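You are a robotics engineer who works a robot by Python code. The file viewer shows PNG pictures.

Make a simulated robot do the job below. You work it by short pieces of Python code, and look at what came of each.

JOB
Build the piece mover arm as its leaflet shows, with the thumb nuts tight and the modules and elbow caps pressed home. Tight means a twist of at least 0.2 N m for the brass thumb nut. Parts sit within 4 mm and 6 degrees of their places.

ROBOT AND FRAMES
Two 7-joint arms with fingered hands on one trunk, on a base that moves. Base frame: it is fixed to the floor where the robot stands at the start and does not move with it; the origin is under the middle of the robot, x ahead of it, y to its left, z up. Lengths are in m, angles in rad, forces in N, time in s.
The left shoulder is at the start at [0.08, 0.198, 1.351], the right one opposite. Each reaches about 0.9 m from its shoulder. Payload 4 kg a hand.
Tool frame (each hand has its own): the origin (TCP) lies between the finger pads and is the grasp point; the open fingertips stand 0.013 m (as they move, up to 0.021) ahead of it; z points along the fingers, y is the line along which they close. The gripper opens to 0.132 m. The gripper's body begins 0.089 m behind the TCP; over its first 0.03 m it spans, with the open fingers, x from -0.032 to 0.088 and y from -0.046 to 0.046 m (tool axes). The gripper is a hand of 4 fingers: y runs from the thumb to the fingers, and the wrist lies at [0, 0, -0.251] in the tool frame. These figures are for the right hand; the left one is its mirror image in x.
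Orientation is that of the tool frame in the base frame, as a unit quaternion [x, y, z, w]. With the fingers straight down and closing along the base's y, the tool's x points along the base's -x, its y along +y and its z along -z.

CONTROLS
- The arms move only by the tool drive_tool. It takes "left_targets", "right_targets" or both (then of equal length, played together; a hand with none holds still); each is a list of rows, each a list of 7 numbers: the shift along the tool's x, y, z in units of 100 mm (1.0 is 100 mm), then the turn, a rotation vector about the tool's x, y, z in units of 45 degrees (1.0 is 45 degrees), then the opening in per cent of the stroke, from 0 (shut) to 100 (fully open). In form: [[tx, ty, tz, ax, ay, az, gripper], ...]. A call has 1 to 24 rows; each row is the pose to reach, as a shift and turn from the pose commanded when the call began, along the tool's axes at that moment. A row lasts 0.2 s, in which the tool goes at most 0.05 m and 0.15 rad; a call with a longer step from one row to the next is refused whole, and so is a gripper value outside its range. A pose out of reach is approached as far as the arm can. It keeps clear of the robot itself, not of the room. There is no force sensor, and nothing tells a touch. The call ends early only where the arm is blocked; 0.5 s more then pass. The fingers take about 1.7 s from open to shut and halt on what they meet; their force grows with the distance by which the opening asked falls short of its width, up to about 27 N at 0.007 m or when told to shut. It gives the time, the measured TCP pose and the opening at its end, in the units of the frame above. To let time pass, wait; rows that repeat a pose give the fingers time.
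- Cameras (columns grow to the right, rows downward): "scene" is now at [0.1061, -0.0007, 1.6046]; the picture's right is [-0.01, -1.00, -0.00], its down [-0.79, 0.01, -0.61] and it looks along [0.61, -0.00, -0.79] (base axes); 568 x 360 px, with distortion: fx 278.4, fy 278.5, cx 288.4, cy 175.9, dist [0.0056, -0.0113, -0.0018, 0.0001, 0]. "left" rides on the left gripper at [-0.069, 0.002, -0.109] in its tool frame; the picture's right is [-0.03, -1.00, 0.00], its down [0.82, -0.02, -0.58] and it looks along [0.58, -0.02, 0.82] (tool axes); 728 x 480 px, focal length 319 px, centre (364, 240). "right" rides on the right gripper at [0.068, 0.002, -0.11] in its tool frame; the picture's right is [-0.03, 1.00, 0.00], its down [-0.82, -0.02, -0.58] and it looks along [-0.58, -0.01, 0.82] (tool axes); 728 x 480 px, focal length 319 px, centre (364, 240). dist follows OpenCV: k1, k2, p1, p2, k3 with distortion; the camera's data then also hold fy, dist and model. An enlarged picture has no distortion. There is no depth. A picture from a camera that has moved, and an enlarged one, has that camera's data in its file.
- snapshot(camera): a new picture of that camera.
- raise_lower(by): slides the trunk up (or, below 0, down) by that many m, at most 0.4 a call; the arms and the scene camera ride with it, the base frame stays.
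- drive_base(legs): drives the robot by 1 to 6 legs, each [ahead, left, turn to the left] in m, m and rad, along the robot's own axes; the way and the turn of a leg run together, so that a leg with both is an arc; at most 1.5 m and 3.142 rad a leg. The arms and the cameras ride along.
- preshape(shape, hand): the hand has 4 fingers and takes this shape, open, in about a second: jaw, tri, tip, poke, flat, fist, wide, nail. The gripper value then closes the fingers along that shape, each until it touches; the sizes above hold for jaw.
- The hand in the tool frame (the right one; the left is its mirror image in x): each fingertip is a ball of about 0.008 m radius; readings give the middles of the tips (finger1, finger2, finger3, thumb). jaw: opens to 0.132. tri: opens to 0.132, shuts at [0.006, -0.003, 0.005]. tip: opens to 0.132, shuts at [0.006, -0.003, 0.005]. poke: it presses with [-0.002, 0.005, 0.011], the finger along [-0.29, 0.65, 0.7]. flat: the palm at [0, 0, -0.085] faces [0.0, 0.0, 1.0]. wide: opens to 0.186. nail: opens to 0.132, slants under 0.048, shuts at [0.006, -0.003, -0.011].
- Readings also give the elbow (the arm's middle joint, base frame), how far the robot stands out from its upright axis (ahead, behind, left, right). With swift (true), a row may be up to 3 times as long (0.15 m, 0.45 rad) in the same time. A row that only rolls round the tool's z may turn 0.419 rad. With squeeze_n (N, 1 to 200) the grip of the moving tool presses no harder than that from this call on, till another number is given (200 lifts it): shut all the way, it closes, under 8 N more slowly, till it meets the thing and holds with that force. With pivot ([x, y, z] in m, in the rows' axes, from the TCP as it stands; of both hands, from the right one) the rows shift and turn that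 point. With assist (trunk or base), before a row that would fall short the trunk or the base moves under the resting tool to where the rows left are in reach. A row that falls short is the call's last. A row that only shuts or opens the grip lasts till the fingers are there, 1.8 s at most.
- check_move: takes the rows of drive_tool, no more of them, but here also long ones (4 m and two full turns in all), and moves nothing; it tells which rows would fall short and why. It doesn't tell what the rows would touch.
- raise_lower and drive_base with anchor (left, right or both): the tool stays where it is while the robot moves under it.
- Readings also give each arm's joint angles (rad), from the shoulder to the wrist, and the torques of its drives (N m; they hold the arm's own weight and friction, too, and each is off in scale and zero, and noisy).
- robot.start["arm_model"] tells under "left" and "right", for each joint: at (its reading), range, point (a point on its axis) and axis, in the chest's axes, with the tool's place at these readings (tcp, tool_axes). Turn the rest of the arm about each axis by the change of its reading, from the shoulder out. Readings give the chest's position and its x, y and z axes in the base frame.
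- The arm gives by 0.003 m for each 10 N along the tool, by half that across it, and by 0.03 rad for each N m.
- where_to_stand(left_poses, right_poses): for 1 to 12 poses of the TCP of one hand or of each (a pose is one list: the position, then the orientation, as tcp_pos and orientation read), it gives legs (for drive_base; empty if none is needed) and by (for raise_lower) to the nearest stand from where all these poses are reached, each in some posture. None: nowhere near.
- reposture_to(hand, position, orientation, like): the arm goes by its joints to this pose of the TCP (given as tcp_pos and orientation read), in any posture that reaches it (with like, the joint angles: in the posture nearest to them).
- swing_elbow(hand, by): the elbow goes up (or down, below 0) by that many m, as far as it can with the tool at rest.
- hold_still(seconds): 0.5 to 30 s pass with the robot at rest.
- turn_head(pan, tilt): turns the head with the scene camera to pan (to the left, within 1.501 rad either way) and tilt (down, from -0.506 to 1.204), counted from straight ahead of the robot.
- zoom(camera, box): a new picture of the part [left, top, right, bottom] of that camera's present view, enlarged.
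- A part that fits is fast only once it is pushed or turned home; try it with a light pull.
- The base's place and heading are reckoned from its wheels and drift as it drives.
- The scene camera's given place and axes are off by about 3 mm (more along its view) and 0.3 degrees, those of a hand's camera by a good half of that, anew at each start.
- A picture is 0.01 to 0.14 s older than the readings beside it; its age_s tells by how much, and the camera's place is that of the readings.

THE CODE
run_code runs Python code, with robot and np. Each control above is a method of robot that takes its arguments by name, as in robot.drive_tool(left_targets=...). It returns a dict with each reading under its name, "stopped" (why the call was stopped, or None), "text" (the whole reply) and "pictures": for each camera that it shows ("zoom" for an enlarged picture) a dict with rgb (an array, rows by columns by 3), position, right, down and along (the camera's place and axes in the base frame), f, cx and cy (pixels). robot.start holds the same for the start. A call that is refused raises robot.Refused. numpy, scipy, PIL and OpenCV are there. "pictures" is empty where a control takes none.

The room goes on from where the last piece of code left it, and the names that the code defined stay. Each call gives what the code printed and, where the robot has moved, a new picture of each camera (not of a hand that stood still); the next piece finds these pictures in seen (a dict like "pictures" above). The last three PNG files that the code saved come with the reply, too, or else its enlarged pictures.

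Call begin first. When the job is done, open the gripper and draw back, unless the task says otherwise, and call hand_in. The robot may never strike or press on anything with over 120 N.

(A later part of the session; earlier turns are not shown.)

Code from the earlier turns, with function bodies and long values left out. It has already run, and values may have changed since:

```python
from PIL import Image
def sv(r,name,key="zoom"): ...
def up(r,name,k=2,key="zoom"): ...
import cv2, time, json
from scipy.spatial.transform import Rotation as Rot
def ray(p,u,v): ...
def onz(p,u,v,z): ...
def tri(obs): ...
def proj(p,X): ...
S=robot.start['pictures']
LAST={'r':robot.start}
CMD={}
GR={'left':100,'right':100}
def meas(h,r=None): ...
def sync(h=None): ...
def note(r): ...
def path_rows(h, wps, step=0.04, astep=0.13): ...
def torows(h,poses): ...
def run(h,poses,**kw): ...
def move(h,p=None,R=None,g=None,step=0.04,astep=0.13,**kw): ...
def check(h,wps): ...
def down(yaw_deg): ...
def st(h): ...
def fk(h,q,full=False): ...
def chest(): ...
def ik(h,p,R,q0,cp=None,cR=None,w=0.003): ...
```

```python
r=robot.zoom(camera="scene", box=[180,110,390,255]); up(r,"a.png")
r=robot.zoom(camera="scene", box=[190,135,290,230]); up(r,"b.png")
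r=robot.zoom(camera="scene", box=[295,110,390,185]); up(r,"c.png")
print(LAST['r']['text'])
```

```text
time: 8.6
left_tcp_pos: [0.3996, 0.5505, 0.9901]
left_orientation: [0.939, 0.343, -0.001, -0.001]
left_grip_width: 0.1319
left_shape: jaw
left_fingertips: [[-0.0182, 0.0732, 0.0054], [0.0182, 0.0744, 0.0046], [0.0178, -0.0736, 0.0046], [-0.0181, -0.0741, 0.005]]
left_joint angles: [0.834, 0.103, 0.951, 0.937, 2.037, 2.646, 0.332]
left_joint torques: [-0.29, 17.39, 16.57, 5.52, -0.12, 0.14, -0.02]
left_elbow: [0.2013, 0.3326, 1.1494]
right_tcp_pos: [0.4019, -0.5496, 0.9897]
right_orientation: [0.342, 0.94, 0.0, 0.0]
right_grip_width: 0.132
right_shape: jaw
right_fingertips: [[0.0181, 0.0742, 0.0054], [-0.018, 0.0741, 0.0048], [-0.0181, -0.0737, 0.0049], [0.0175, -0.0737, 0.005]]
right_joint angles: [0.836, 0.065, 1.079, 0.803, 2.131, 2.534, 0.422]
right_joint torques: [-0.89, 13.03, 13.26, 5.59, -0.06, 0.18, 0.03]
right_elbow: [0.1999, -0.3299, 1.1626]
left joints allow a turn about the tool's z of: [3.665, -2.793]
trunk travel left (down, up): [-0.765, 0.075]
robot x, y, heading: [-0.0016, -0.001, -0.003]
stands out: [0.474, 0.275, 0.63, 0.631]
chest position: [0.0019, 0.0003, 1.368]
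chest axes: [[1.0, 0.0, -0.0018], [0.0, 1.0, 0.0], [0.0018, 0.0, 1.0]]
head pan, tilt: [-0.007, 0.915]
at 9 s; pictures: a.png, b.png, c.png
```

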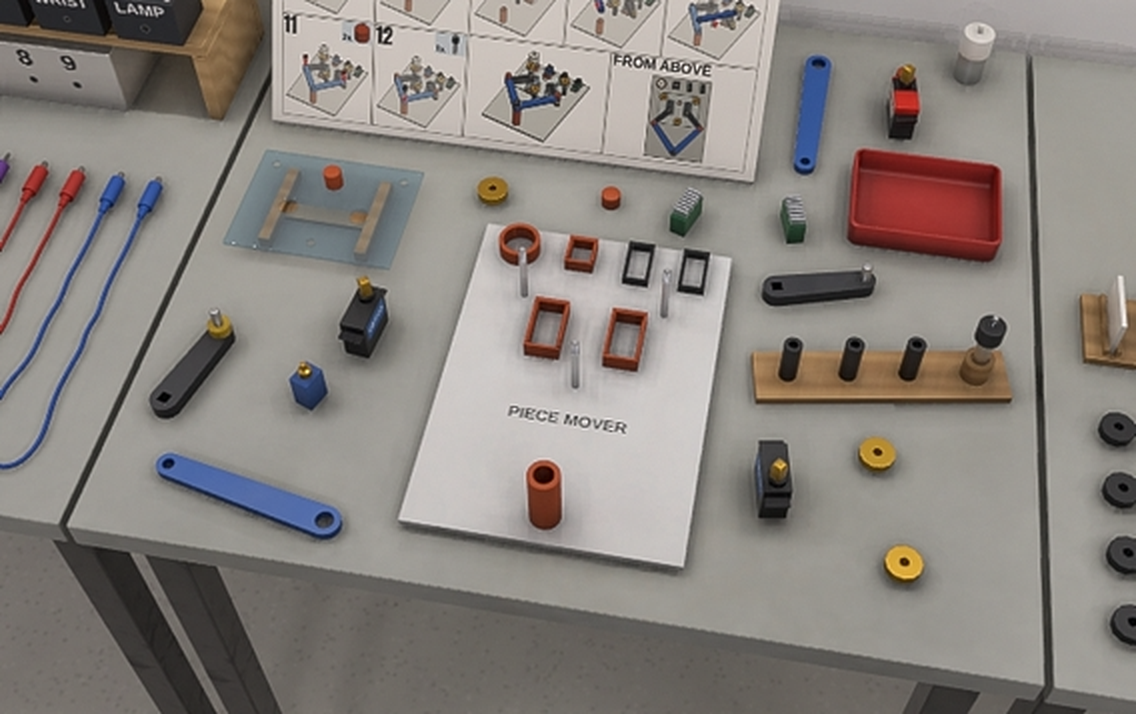

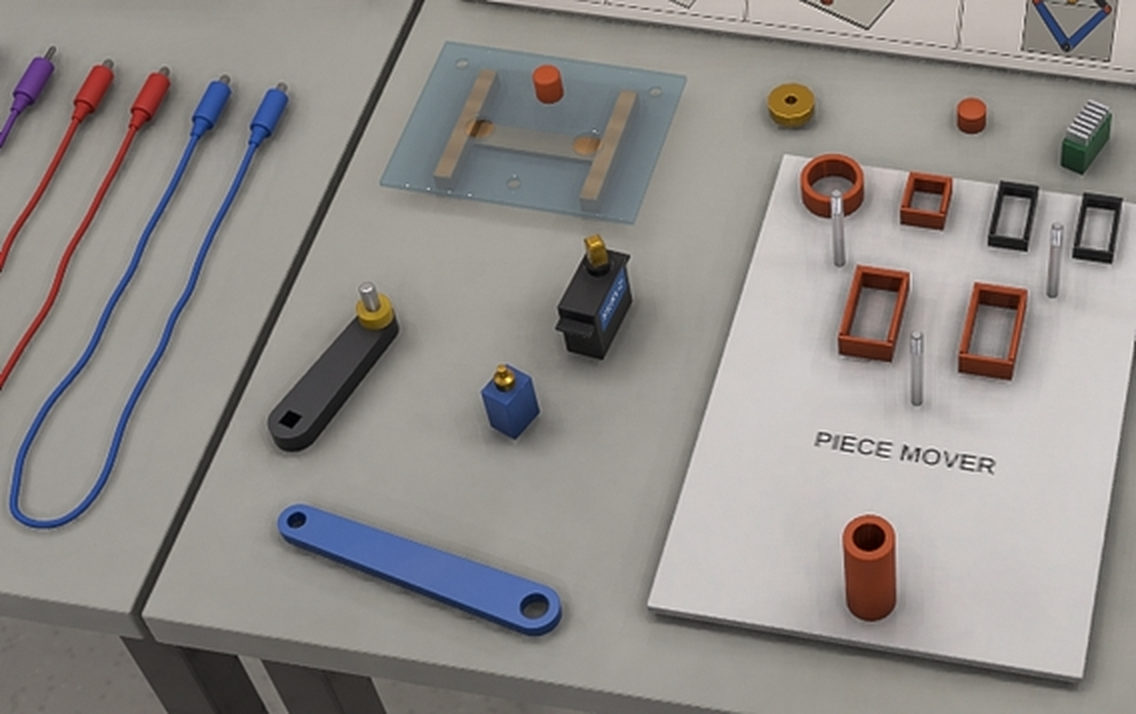

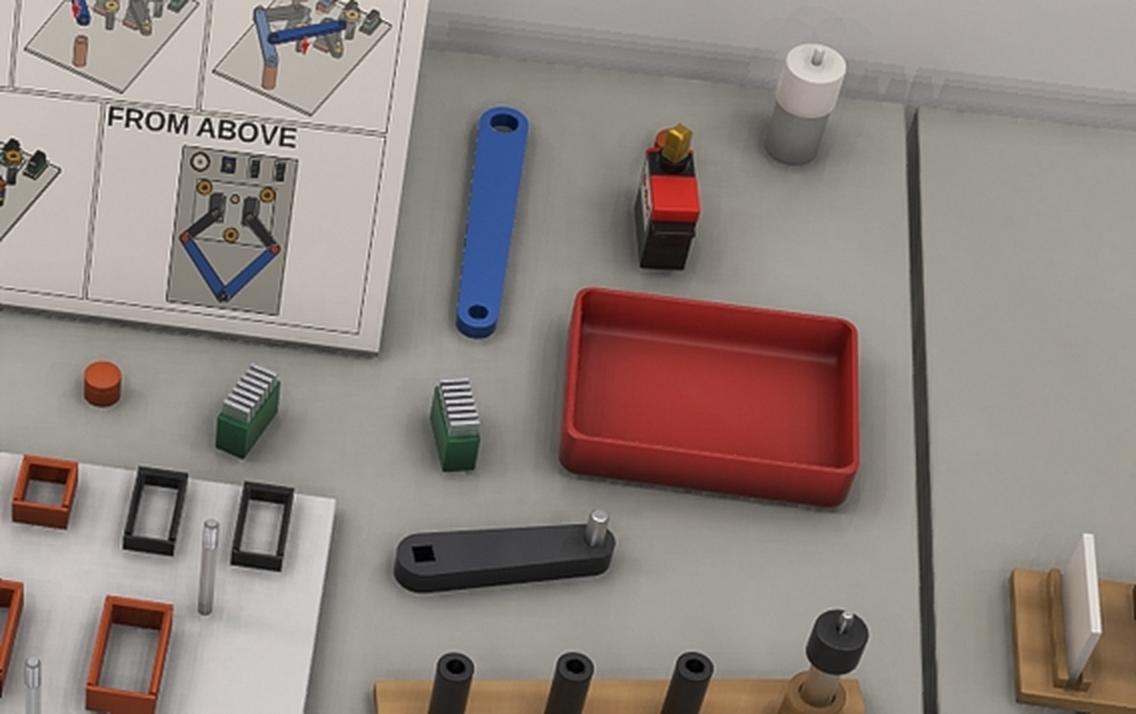

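```python
r=robot.zoom(camera="scene", box=[180,110,390,255]); Z=r['pictures']['zoom']
def P2(u,v,z,p=None): return onz(p or Z,(u+0.5)/2-0.5,(v+0.5)/2-0.5,z)
a=P2(72,526,0.77); b=P2(1041,684,0.77); c=P2(1029,55,0.77)
print(a,b,c,np.degrees(np.arctan2(*(c-b)[[1,0]])),np.degrees(np.arctan2(*(a-b)[[1,0]]))-90,np.linalg.norm(a-b),np.linalg.norm(c-b))
for n,u,v,z in [('bp FL',399,519,.776),('bp FR',684,566,.776),('bp BR',732,258,.776),('bp BL',487,224,.776),('pump',969,74,.77),('link2',812,113,.78),('valve',309,398,.77),('deck knob',333,172,.81),('crankB',195,370,.78),('linkA',248,495,.78),('nutR',904,562,.78)]:
    print(n,P2(u,v,z))
r=robot.zoom(camera="scene", box=[170,200,410,360]); up(r,"a.png")
L=S['left']
for zz in [0.15,0.2,0.25,0.3]:
    print(zz,onz(L,321,150,zz),onz(L,487,150,zz),onz(L,405,103,zz))
```

```text
[0.5862 0.357  0.77  ] [ 0.4649 -0.3     0.77  ] [ 1.0726 -0.4164  0.77  ] -10.842170356771092 -10.46801927987272 0.6681095527769176 0.6187871914105014
bp FL [0.5868 0.1266 0.776 ]
bp FR [ 0.5488 -0.0713  0.776 ]
bp BR [ 0.8246 -0.1241  0.776 ]
bp BL [0.8627 0.075  0.776 ]
pump [ 1.0473 -0.3565  0.77  ]
link2 [ 0.9872 -0.2057  0.78  ]
valve [0.6942 0.2029 0.77  ]
deck knob [0.8899 0.1996 0.81  ]
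crankB [0.7135 0.2895 0.78  ]
linkA [0.6046 0.234  0.78  ]
nutR [ 0.5486 -0.2212  0.78  ]
0.15 [0.1009 0.2413 0.15  ] [ 0.1129 -0.2608  0.15  ] [0.2402 0.0004 0.15  ]
0.2 [0.1188 0.2349 0.2   ] [ 0.1301 -0.2407  0.2   ] [0.2507 0.0068 0.2   ]
0.25 [0.1367 0.2285 0.25  ] [ 0.1473 -0.2205  0.25  ] [0.2612 0.0131 0.25  ]
0.3 [0.1545 0.222  0.3   ] [ 0.1646 -0.2003  0.3   ] [0.2717 0.0195 0.3   ]
at 9 s; pictures: a.png
```

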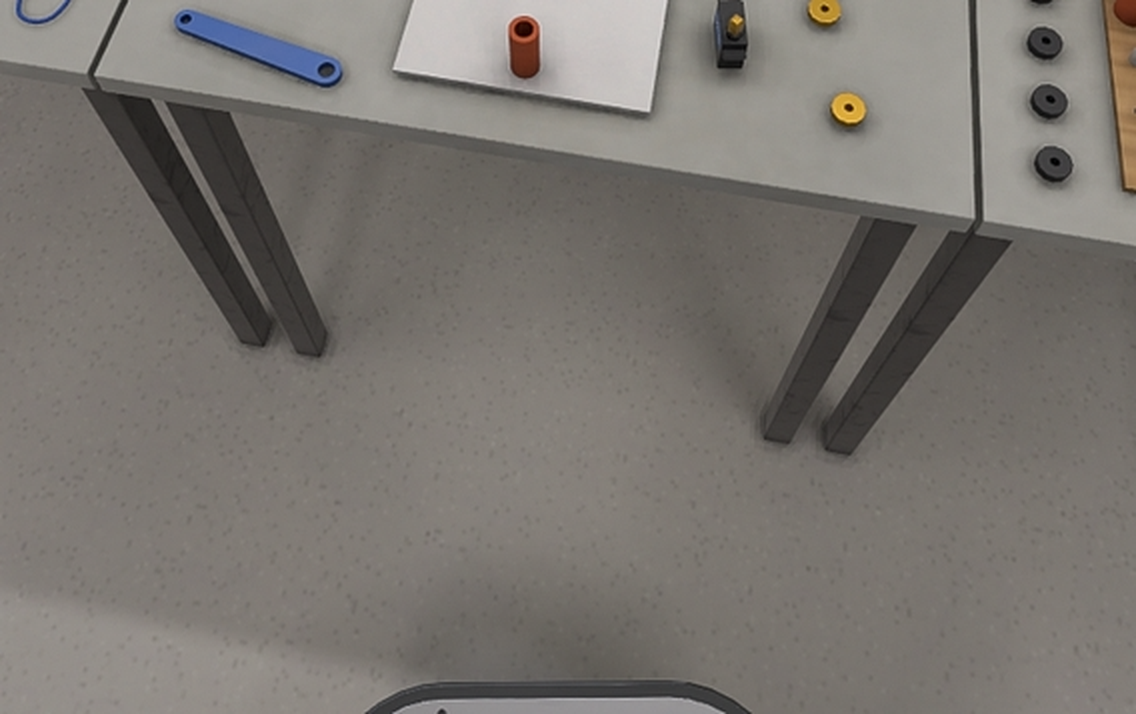

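```python
Z2=r['pictures']['zoom']
l=P2(319,356,0,Z2); rr=P2(764,439,0,Z2); print(l,rr,np.linalg.norm(l-rr),(l+rr)/2)
print(P2(560,681,0.28,Z2))
TH=np.radians(-10.7); n_=np.array([np.cos(TH),np.sin(TH),0]); t_=np.array([-np.sin(TH),np.cos(TH),0]); M=np.array([0.5255,0.0285,0])
print(((l+rr)/2-M)@n_,((l+rr)/2-M)@t_)
tgt=M-0.28*n_
x,y,hd=LAST['r']['robot x, y, heading']
d=Rot.from_euler('z',-TH).apply(tgt-np.array([x,y,0])); print(d)
r=note(robot.drive_base(legs=[[0,0,float(TH-hd)],[float(d[0]),float(d[1]),0]])); sync(); print(r['text'])
```

```text
[0.6067 0.3072 0.    ] [ 0.5022 -0.2537  0.    ] 0.5705356563678639 [0.5545 0.0267 0.    ]
[ 0.2262 -0.0002  0.28  ]
0.028801164752980606 0.003618046237873281
[0.2325 0.1269 0.    ]
time: 12.0
left_tcp_pos: [0.7484, 0.5562, 0.9892]
left_orientation: [0.966, 0.258, -0.002, -0.001]
left_grip_width: 0.1319
left_shape: jaw
left_fingertips: [[-0.0182, 0.0732, 0.0054], [0.0182, 0.0744, 0.0046], [0.0178, -0.0736, 0.0046], [-0.0181, -0.0741, 0.005]]
left_joint angles: [0.836, 0.105, 0.953, 0.934, 2.035, 2.649, 0.33]
left_joint torques: [-0.05, 16.64, 17.27, 5.78, -0.01, 0.16, -0.03]
left_elbow: [0.5138, 0.3754, 1.1491]
right_tcp_pos: [0.5572, -0.5267, 0.9889]
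right_orientation: [0.423, 0.906, -0.001, -0.002]
right_grip_width: 0.132
right_shape: jaw
right_fingertips: [[0.0181, 0.0742, 0.0054], [-0.018, 0.0741, 0.0048], [-0.0181, -0.0737, 0.0049], [0.0175, -0.0737, 0.005]]
right_joint angles: [0.836, 0.065, 1.08, 0.803, 2.131, 2.534, 0.421]
right_joint torques: [0.12, 13.43, 13.28, 6.45, -0.08, 0.11, 0.08]
right_elbow: [0.3936, -0.2722, 1.1615]
trunk travel left (down, up): [-0.778, 0.062]
robot x, y, heading: [0.2576, 0.0843, -0.177]
stands out: [0.475, 0.275, 0.631, 0.631]
chest position: [0.261, 0.0851, 1.3672]
chest axes: [[0.9844, -0.1759, -0.0027], [0.1759, 0.9844, -0.0004], [0.0027, -0.0001, 1.0]]
head pan, tilt: [-0.007, 0.915]
at 12 s; pictures: scene, right, left
```

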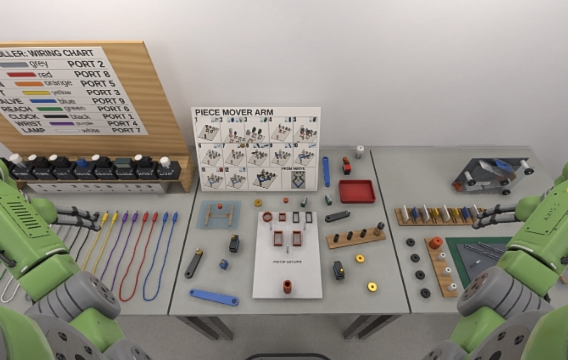

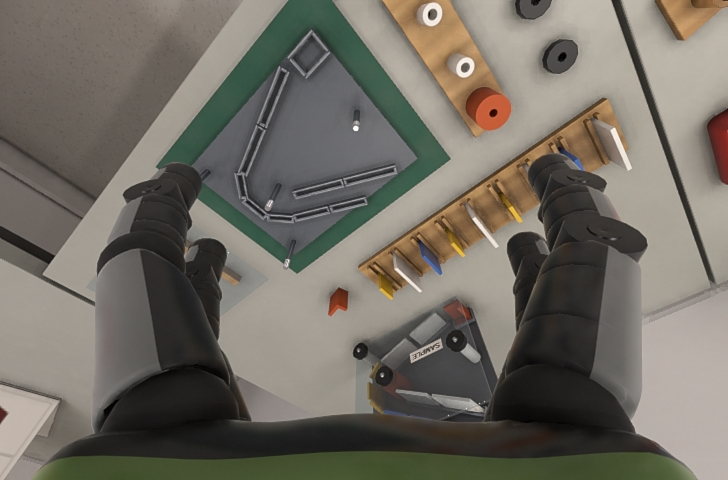

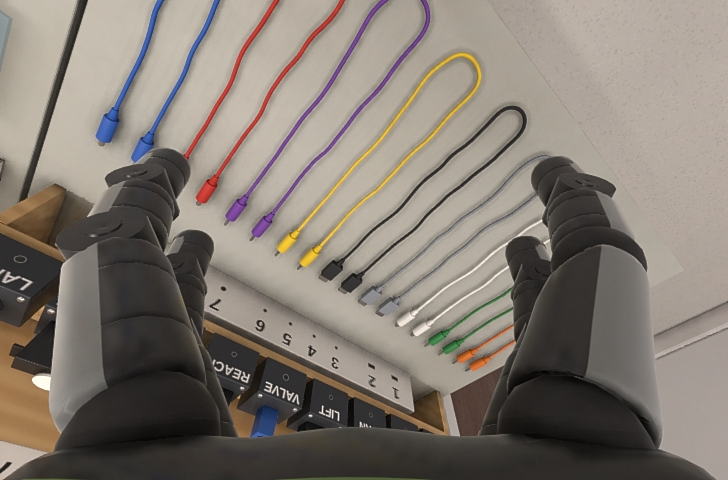

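```python
r=robot.zoom(camera="scene", box=[255,162,320,195]); up(r,"a.png")
r=robot.zoom(camera="scene", box=[262,115,322,148]); up(r,"b.png")
r=robot.zoom(camera="scene", box=[195,138,275,172]); up(r,"c.png")
```

```text
at 12 s; pictures: a.png, b.png, c.png
```

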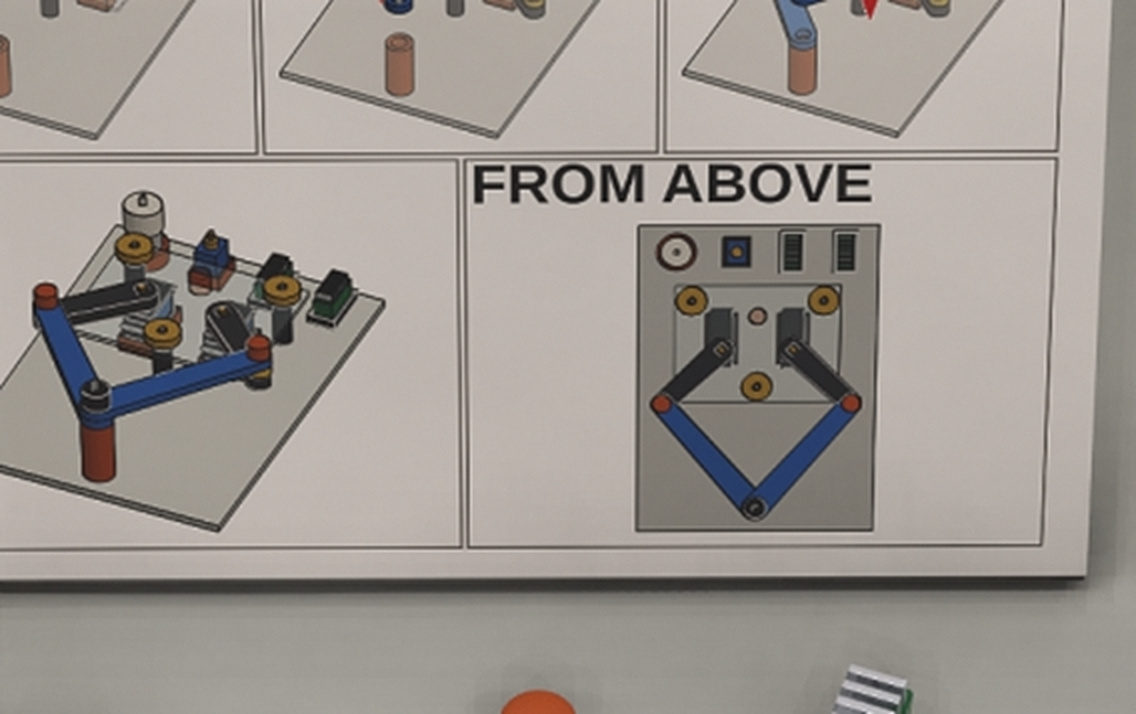

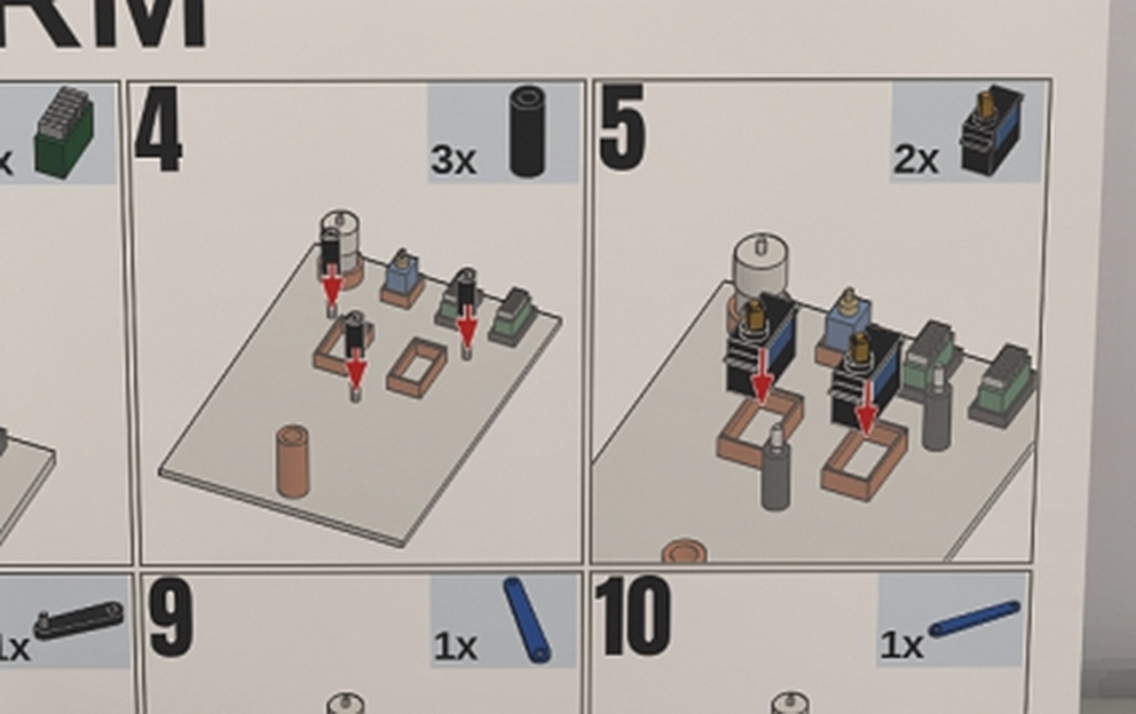

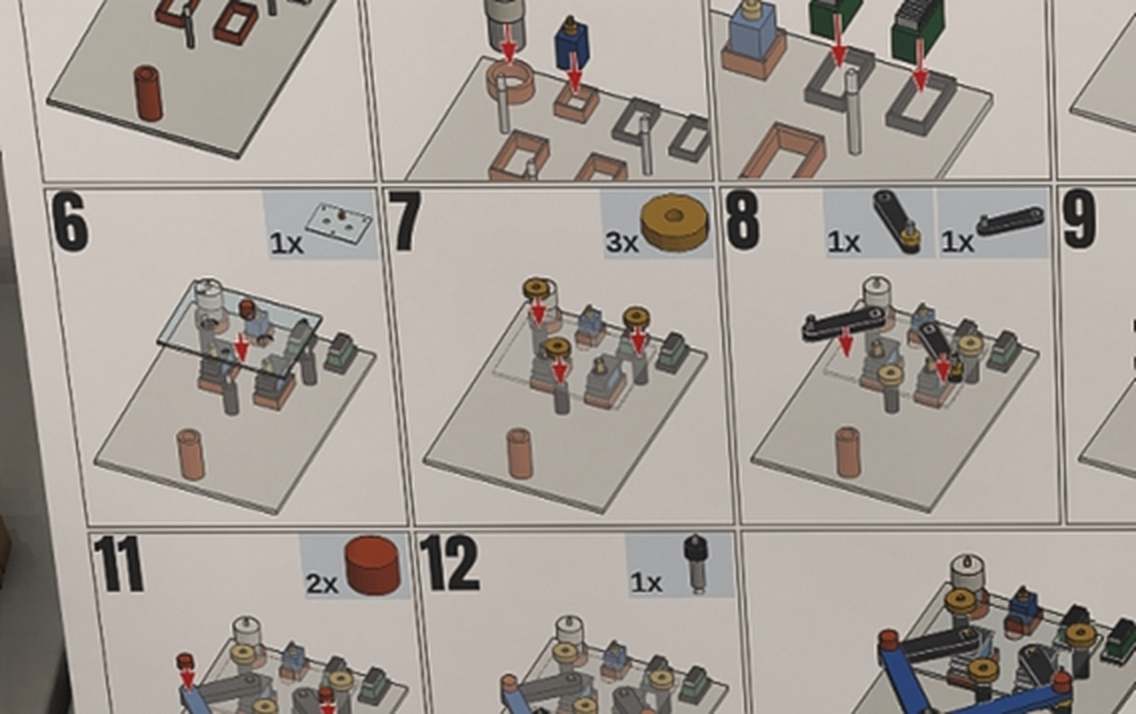

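```python
r=note(robot.turn_head(pan=0,tilt=1.15))
r=robot.zoom(camera="scene", box=[170,70,410,250]); up(r,"a.png"); Zall=r['pictures']['zoom']
r=robot.zoom(camera="scene", box=[240,130,335,195]); up(r,"b.png"); Zb=r['pictures']['zoom']
```

```text
at 13 s; pictures: scene, a.png, b.png
```

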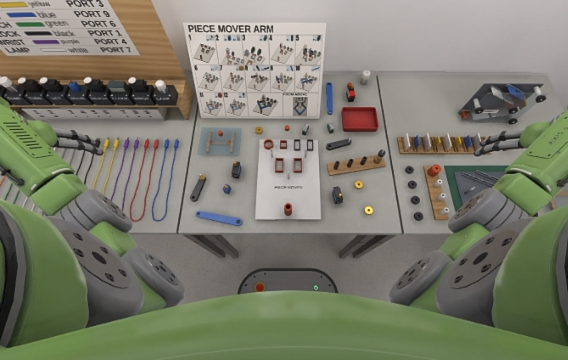

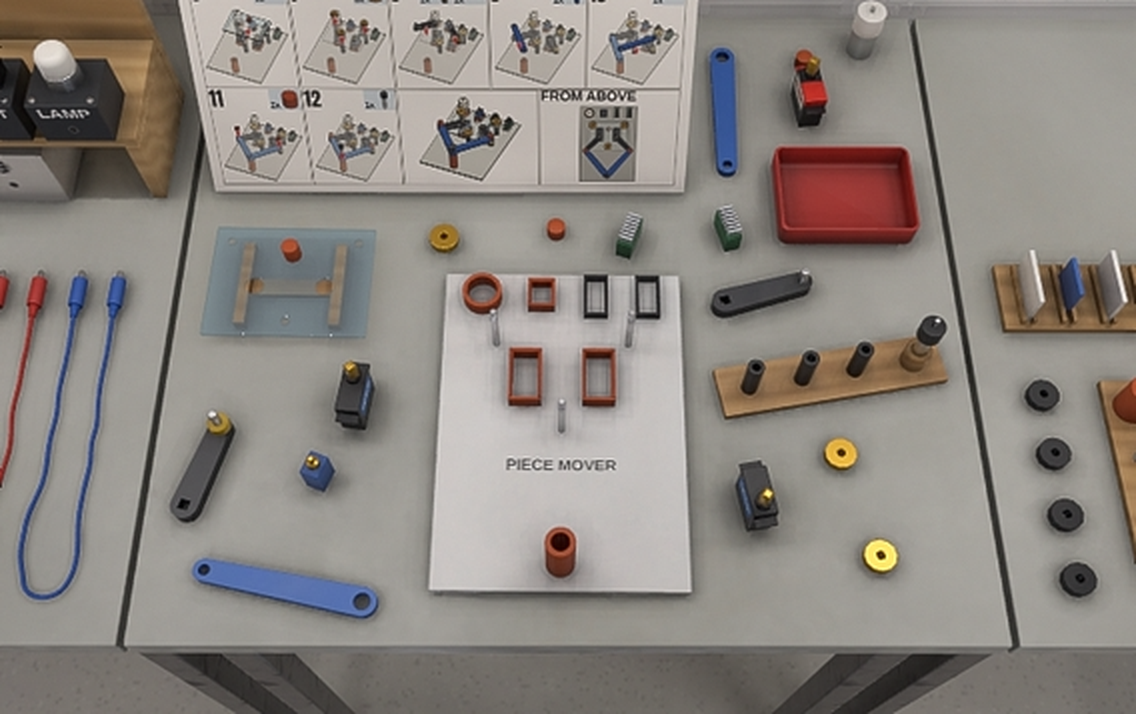

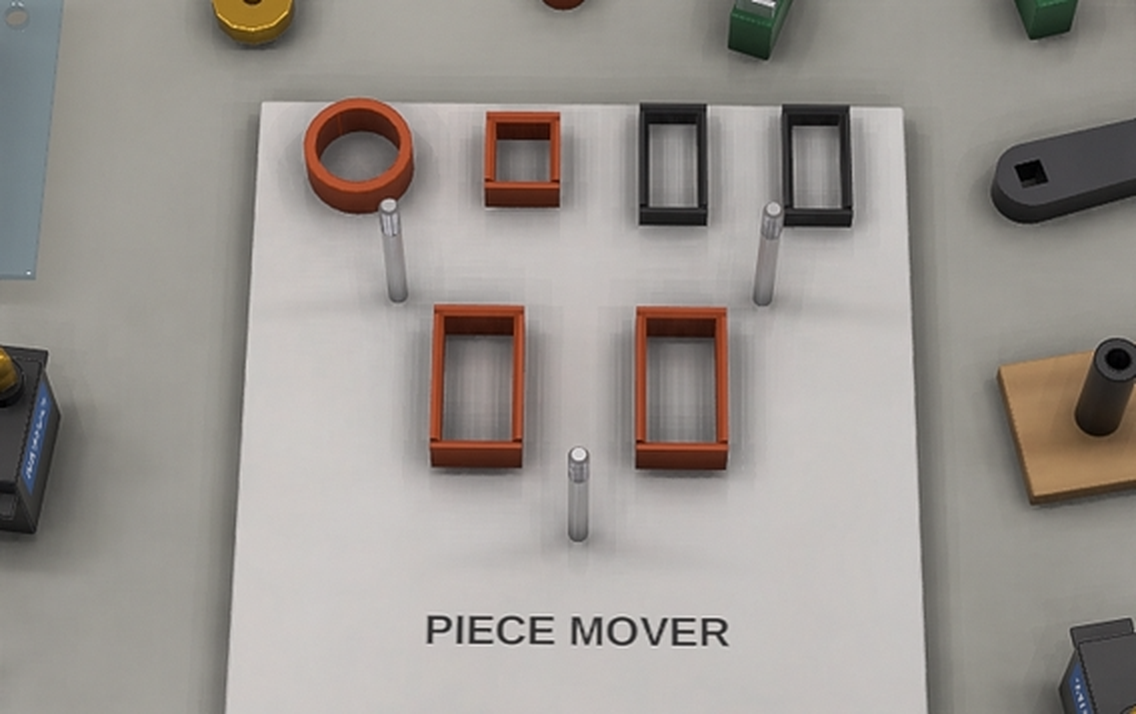

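```python
TF={'R':Rot.from_euler('z',-10.7,degrees=True),'p':np.array([0.5255,0.0285,0.0])}
def toT(p): return TF['R'].inv().apply(np.array(p,float)-TF['p'])
def toB(p): return TF['R'].apply(p)+TF['p']
def meas(h,r=None):
    r=r or LAST['r']; return toT(r[h+'_tcp_pos']), TF['R'].inv()*Rot.from_quat(r[h+'_orientation'])
def cv(p):
    q=dict(p); q['position']=toT(p['position'])
    for k in ['right','down','along']: q[k]=TF['R'].inv().apply(np.array(p[k],float))
    return q
def chest():
    r=LAST['r']; return toT(r['chest position']), TF['R'].inv().as_matrix()@np.array(r['chest axes']).T
sync()
for sh in ['tri','tip','nail','jaw']:
    r=note(robot.preshape(shape=sh,hand='right')); GR['right']=100
    print(sh,r['right_grip_width'],r['right_fingertips'])
    for g in [50,30,20,10,0]:
        r=move('right',g=g); print('  ',g,r['right_grip_width'],r['right_fingertips'])
        if g==20: Image.fromarray(r['pictures']['right']['rgb']).save(f'{sh}.png')
ims=[np.array(Image.open(f'{s}.png')) for s in ['tri','tip','nail','jaw']]
Image.fromarray(np.vstack([np.hstack(ims[:2]),np.hstack(ims[2:])])).save('a.png')
import os
for s in ['tri','tip','nail','jaw']: os.remove(f'{s}.png')
st('right')
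```

```text
tri 0.132 [[0.0181, 0.0742, 0.0054], [-0.018, 0.0741, 0.0048], [-0.0181, -0.0737, 0.0049], [0.0175, -0.0737, 0.005]]
   50 0.0665 [[0.0188, 0.0412, 0.0044], [-0.0175, 0.0411, 0.0052], [-0.0172, -0.0407, 0.0053], [0.0173, -0.0421, 0.0061]]
   30 0.0359 [[0.0179, 0.0221, 0.0052], [-0.0191, 0.0218, 0.0042], [-0.0188, -0.0225, 0.0037], [0.0179, -0.0239, 0.0036]]
   20 0.0248 [[0.0177, 0.0205, 0.0054], [-0.0176, 0.0215, 0.0053], [-0.0187, -0.0211, 0.0054], [0.0185, -0.0216, 0.0059]]
Traceback (most recent call last):
  File "code15", line 19, in <module>
    if g==20: Image.fromarray(r['pictures']['right']['rgb']).save(f'{sh}.png')
                              ~~~~~~~~~~~~~^^^^^^^^^
KeyError: 'right'
at 18 s; pictures: scene, right
```

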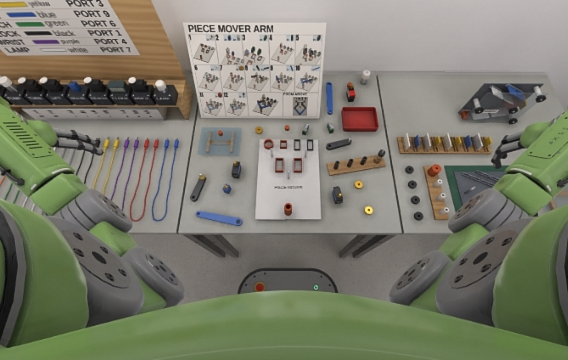

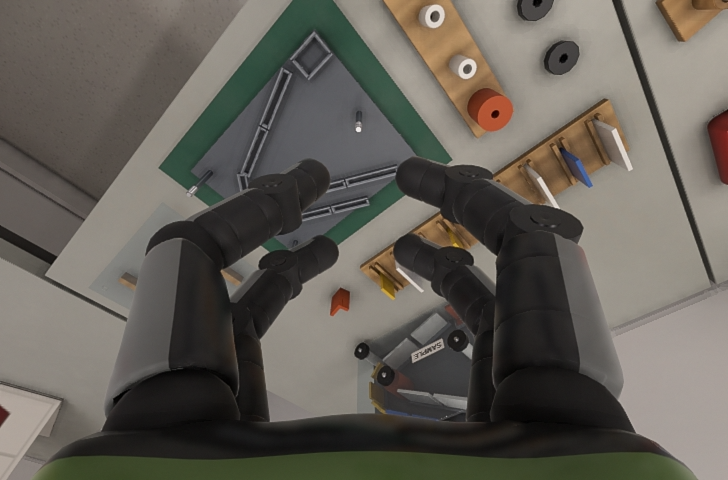

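```python
ims=[]
for sh in ['tri','tip','nail','jaw']:
    r=note(robot.preshape(shape=sh,hand='right')); GR['right']=100
    print(sh,r['right_grip_width'],r['right_shape'],r['right_fingertips'])
    for g in [30,20,10,0]:
        r=move('right',g=g); r=note(robot.hold_still(seconds=0.5)); print('  ',g,r['right_grip_width'],r['right_fingertips'])
        if g==10: ims.append(robot.snapshot(camera='right')['pictures']['right']['rgb'])
Image.fromarray(np.vstack([np.hstack(ims[:2]),np.hstack(ims[2:])])).save('a.png')
st('right')
```

```text
tri 0.0887 tri [[0.0182, 0.0534, 0.0063], [-0.0179, 0.0542, 0.0058], [-0.0179, -0.0538, 0.0058], [0.018, -0.0547, 0.0064]]
   30 0.0399 [[0.0169, 0.0267, 0.0044], [-0.0176, 0.0266, 0.0048], [-0.0186, -0.0264, 0.0047], [0.0188, -0.0283, 0.0047]]
   20 0.0257 [[0.018, 0.0209, 0.005], [-0.0181, 0.0209, 0.0057], [-0.0185, -0.0206, 0.0051], [0.0179, -0.0216, 0.0056]]
   10 0.0127 [[0.0171, 0.0143, 0.0058], [-0.018, 0.0142, 0.0051], [-0.0171, -0.0143, 0.0047], [0.0184, -0.0147, 0.005]]
   0 0.0002 [[0.0182, 0.0044, 0.0049], [-0.0188, 0.0058, 0.0048], [-0.018, -0.0044, 0.0052], [0.0177, -0.0044, 0.004]]
tip 0.122 tip [[0.0182, 0.0666, 0.008], [-0.0177, 0.0672, 0.0085], [-0.0173, -0.0664, 0.0085], [0.0177, -0.0689, 0.0078]]
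   30 0.0394 [[0.018, 0.0267, 0.0051], [-0.0176, 0.0282, 0.0047], [-0.0177, -0.0273, 0.0055], [0.0182, -0.0281, 0.0057]]
   20 0.0267 [[0.0181, 0.0215, 0.0051], [-0.0177, 0.021, 0.0052], [-0.0177, -0.0209, 0.0052], [0.0179, -0.0213, 0.0052]]
   10 0.0128 [[0.0186, 0.0139, 0.0057], [-0.0179, 0.0135, 0.0052], [-0.0186, -0.0146, 0.0043], [0.0183, -0.0147, 0.0062]]
   0 0.0 [[0.0179, 0.0062, 0.0047], [-0.0178, 0.0051, 0.0044], [-0.0177, -0.0055, 0.0043], [0.0175, -0.003, 0.0052]]
nail 0.1224 nail [[0.0174, 0.0691, 0.0072], [-0.0178, 0.0701, 0.0063], [-0.0178, -0.0712, 0.0061], [0.0182, -0.0699, 0.006]]
   30 0.0391 [[0.0181, 0.027, -0.0108], [-0.0181, 0.0261, -0.0109], [-0.018, -0.0267, -0.0113], [0.0181, -0.0278, -0.0115]]
   20 0.0249 [[0.0184, 0.0217, -0.0108], [-0.018, 0.0209, -0.0103], [-0.0175, -0.0213, -0.0112], [0.0179, -0.0215, -0.0113]]
   10 0.0122 [[0.0172, 0.0148, -0.0101], [-0.0171, 0.0157, -0.0112], [-0.0186, -0.0152, -0.0111], [0.0183, -0.0147, -0.0111]]
   0 0.0 [[0.0176, 0.0058, -0.0111], [-0.0177, 0.0046, -0.0121], [-0.0186, -0.0046, -0.0115], [0.0178, -0.0038, -0.0119]]
jaw 0.1263 jaw [[0.0176, 0.0701, 0.0065], [-0.0185, 0.0696, 0.0072], [-0.0177, -0.0693, 0.0067], [0.0174, -0.0692, 0.0068]]
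   30 0.039 [[0.0178, 0.0277, 0.0052], [-0.0182, 0.0285, 0.0061], [-0.0177, -0.0277, 0.0047], [0.0179, -0.0278, 0.0052]]
   20 0.0252 [[0.018, 0.0207, 0.0047], [-0.018, 0.0219, 0.0058], [-0.0181, -0.0218, 0.0049], [0.0182, -0.0219, 0.0057]]
   10 0.0133 [[0.0174, 0.0143, 0.0044], [-0.0183, 0.0143, 0.0053], [-0.0182, -0.0152, 0.0052], [0.0184, -0.0151, 0.0047]]
   0 0.0 [[0.0182, 0.0054, 0.0046], [-0.0174, 0.003, 0.0044], [-0.0176, -0.0044, 0.004], [0.0182, -0.0041, 0.0033]]
right t 54.2 pos [ 0.1319 -0.5413  0.9906] err mm [ 0.475  -1.4368  1.9   ] rot err deg [0. 0. 0.] w 0.0 q [0.838, 0.061, 1.082, 0.803, 2.129, 2.538, 0.419]
at 54 s; pictures: scene, right, a.png
```

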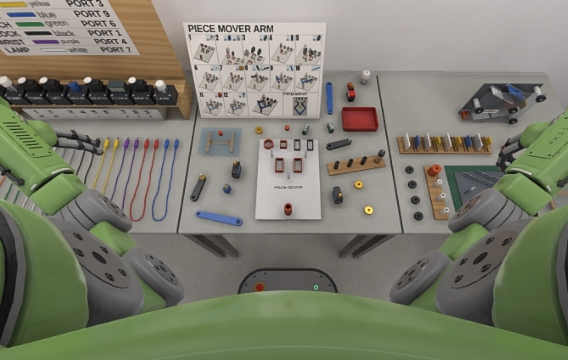

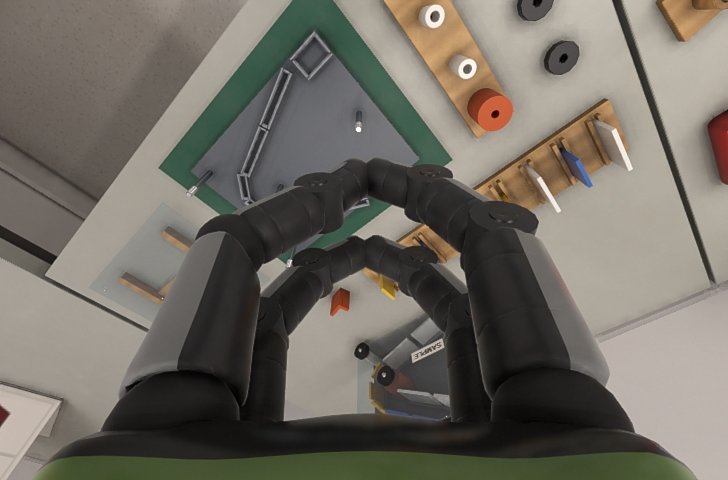

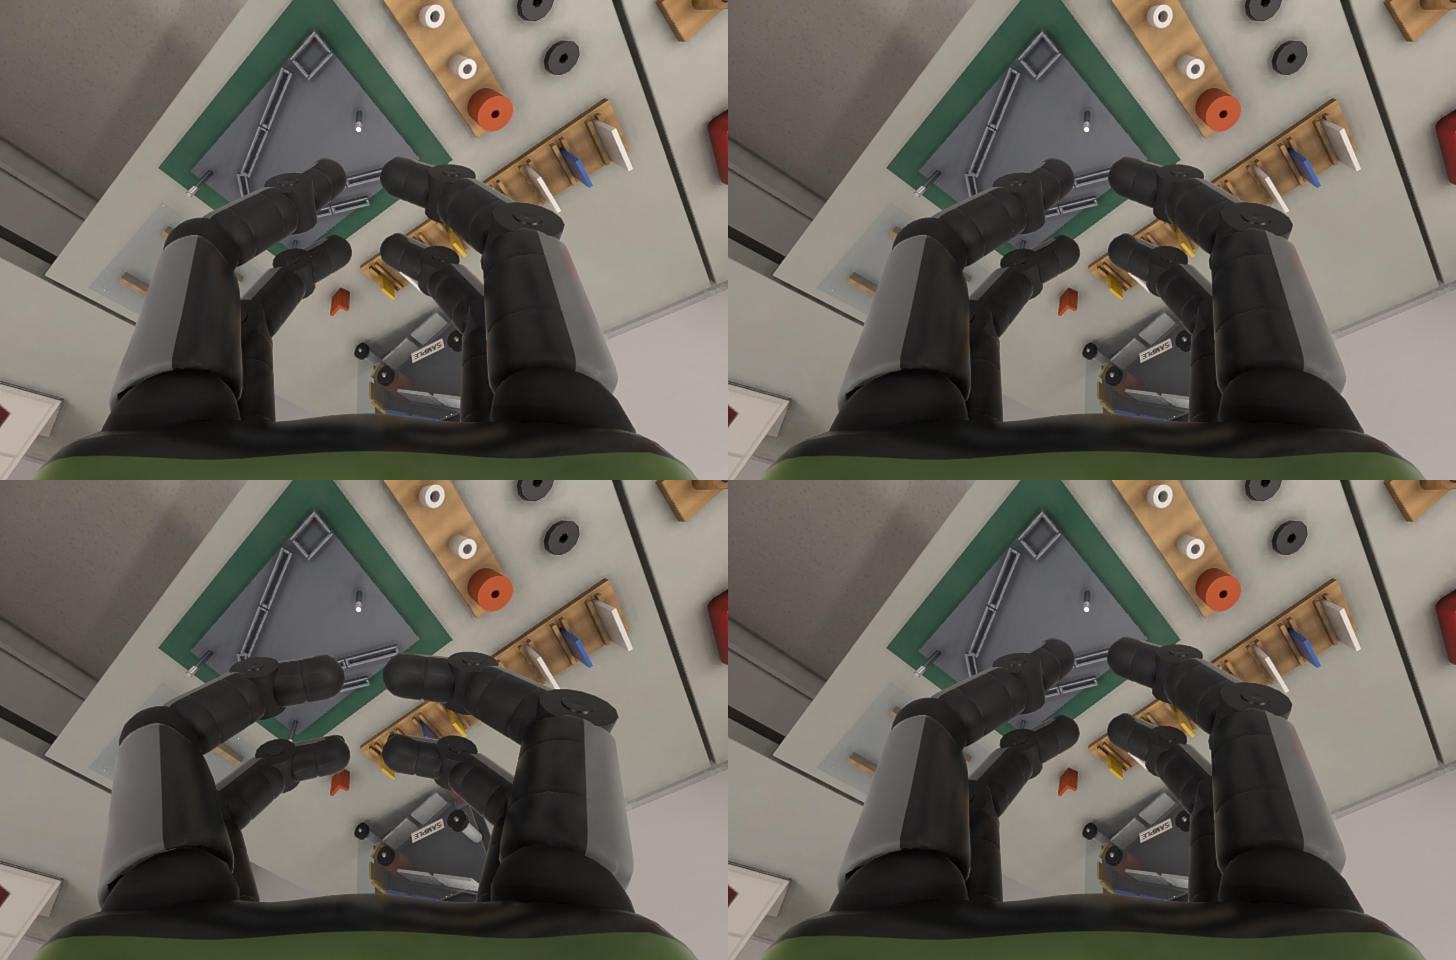

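```python
def hires(cam,box,k):
    # mosaic of enlarged pictures; returns pinhole picture (index coordinates) in the T frame
    W,H=(568,360) if cam=='scene' else (728,480)
    l,t,r_,b=box; tw,th=W/k,H/k
    nx=int(np.ceil((r_-l)/(tw-4))); ny=int(np.ceil((b-t)/(th-4)))
    f0,cx0,cy0=(278.4,288.4,175.9) if cam=='scene' else (318.8,364.,240.)
    OW,OH=int(round((r_-l)*k)),int(round((b-t)*k))
    F=f0*k; CX=(cx0-l)*k-0.5; CY=(cy0-t)*k-0.5
    out=np.zeros((OH,OW,3),np.uint8)
    for j in range(ny):
        for i in range(nx):
            ccx=l+(r_-l)*(i+.5)/nx; ccy=t+(b-t)*(j+.5)/ny
            x0=int(np.clip(round(ccx-tw/2),0,W-np.ceil(tw))); y0=int(np.clip(round(ccy-th/2),0,H-np.ceil(th)))
            z=robot.zoom(camera=cam,box=[x0,y0,int(x0+np.ceil(tw)),int(y0+np.ceil(th))])['pictures']['zoom']
            s=F/z['f']; A=np.array([[s,0,CX-s*(z['cx']-0.5)],[0,s,CY-s*(z['cy']-0.5)]])
            im=cv2.warpAffine(z['rgb'],A,(OW,OH),flags=cv2.INTER_CUBIC,borderMode=cv2.BORDER_REPLICATE)
            xa,xb=OW*i//nx,OW*(i+1)//nx; ya,yb=OH*j//ny,OH*(j+1)//ny
            out[ya:yb,xa:xb]=im[ya:yb,xa:xb]
    p=cv({'position':z['position'],'right':z['right'],'down':z['down'],'along':z['along']})
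    p.update(rgb=out,f=F,cx=CX,cy=CY,cam=cam)
    if cam!='scene': p['cmd']=CMD[cam]; p['meas']=meas(cam)
    return p
def save(p,name): Image.fromarray(p['rgb'] if isinstance(p,dict) else p).save(name)
z=robot.zoom(camera='right',box=[300,200,482,320])['pictures']['zoom']; print(z['f'],z['cx'],z['cy'],z['rgb'].shape)
print(check('right',[([0.12,-0.3,0.98],down(0),100),([0.12,0.0,0.92],down(0),100)]))
run('right',path_rows('right',[([0.12,-0.3,0.98],down(0),100),([0.12,0.0,0.92],down(0),100)])); st('right')
V={}
V['a']=hires('right',[214,100,514,400],4); save(V['a'],'a.png')
```

```text
1275.1 256.0 160.0 (480, 728, 3)
every row is in reach
right fingertips at the last pose, as now bent (base frame): [[0.627, 0.015, 0.916], [0.662, 0.007, 0.917], [0.66, -0.002, 0.917], [0.625, 0.005, 0.917]]
right t 58.4 pos [ 0.1196 -0.0014  0.9206] err mm [-0.3578 -1.411   0.6   ] rot err deg [ 0.0107 -0.1141 -0.322 ] w 0.1315 q [-0.532, -0.335, 0.92, 1.377, 2.107, 2.564, 1.084]
at 58 s; pictures: scene, right, a.png
```

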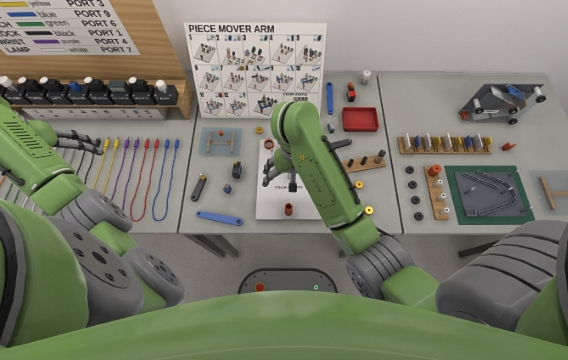

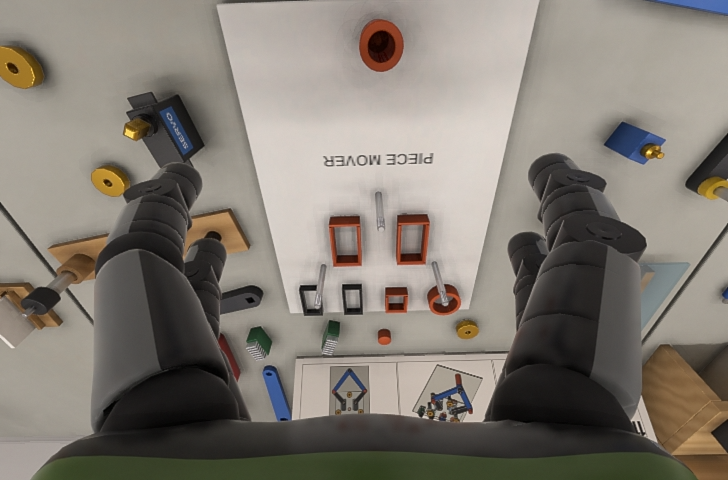

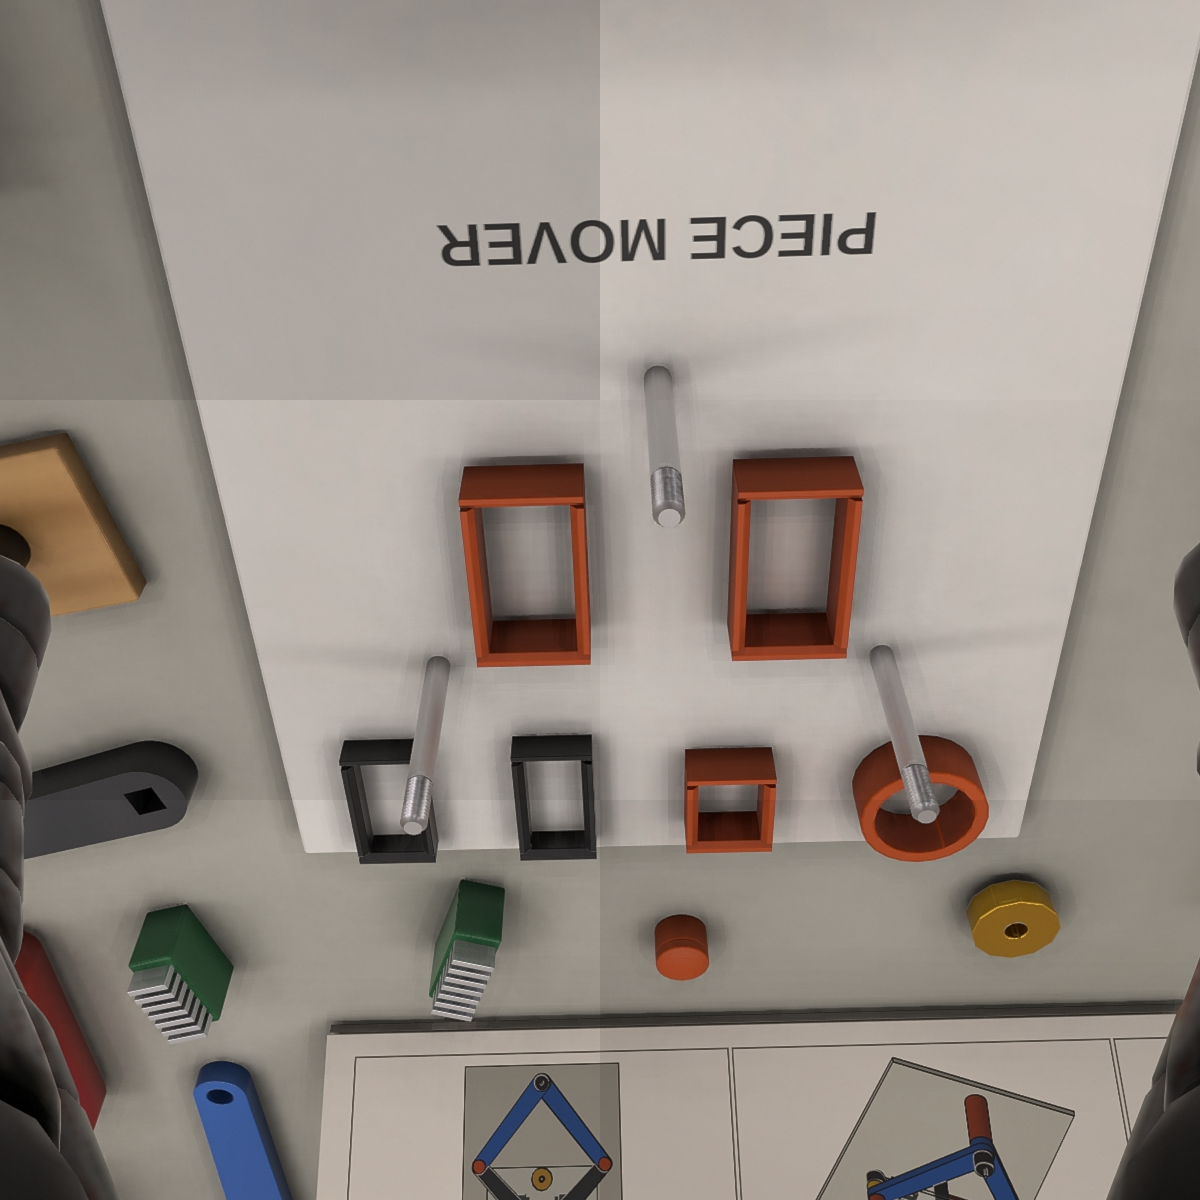

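```python
def viewpose(tx,ty,yaw,z=0.90,back=0.085,h='right'):
    a=np.radians(yaw); return np.array([tx-back*np.cos(a),ty-back*np.sin(a),z]), down(yaw+(180 if h=='left' else 0))
for name,yaw in [('b',80),('c',-80)]:
    p,R=viewpose(0.25,0.005,yaw,0.915)
    print(check('right',[(p,R,100)]))
    move('right',p,R,astep=0.13); st('right')
    V[name]=hires('right',[214,100,514,400],4); save(V[name],name+'.png')
```

```text
every row is in reach
right fingertips at the last pose, as now bent (base frame): [[0.666, -0.083, 0.911], [0.679, -0.05, 0.911], [0.818, -0.102, 0.912], [0.805, -0.136, 0.912]]
right t 61.1 pos [ 0.2369 -0.0792  0.9162] err mm [ 1.6821 -0.4797  1.2   ] rot err deg [-0.2425 -0.0825  0.0179] w 0.1315 q [-0.244, -0.113, 1.011, 0.922, 2.311, 2.281, -0.4]
every row is in reach
right fingertips at the last pose, as now bent (base frame): [[0.847, 0.089, 0.912], [0.847, 0.053, 0.912], [0.699, 0.055, 0.911], [0.7, 0.091, 0.911]]
right t 66.1 pos [0.235  0.0882 0.915 ] err mm [-0.2234 -0.541   0.    ] rot err deg [-0.2606 -0.3771  0.0517] w 0.1315 q [-0.569, 0.387, 0.358, 1.107, 2.265, 2.342, 2.676]
at 66 s; pictures: scene, right, b.png, c.png
```

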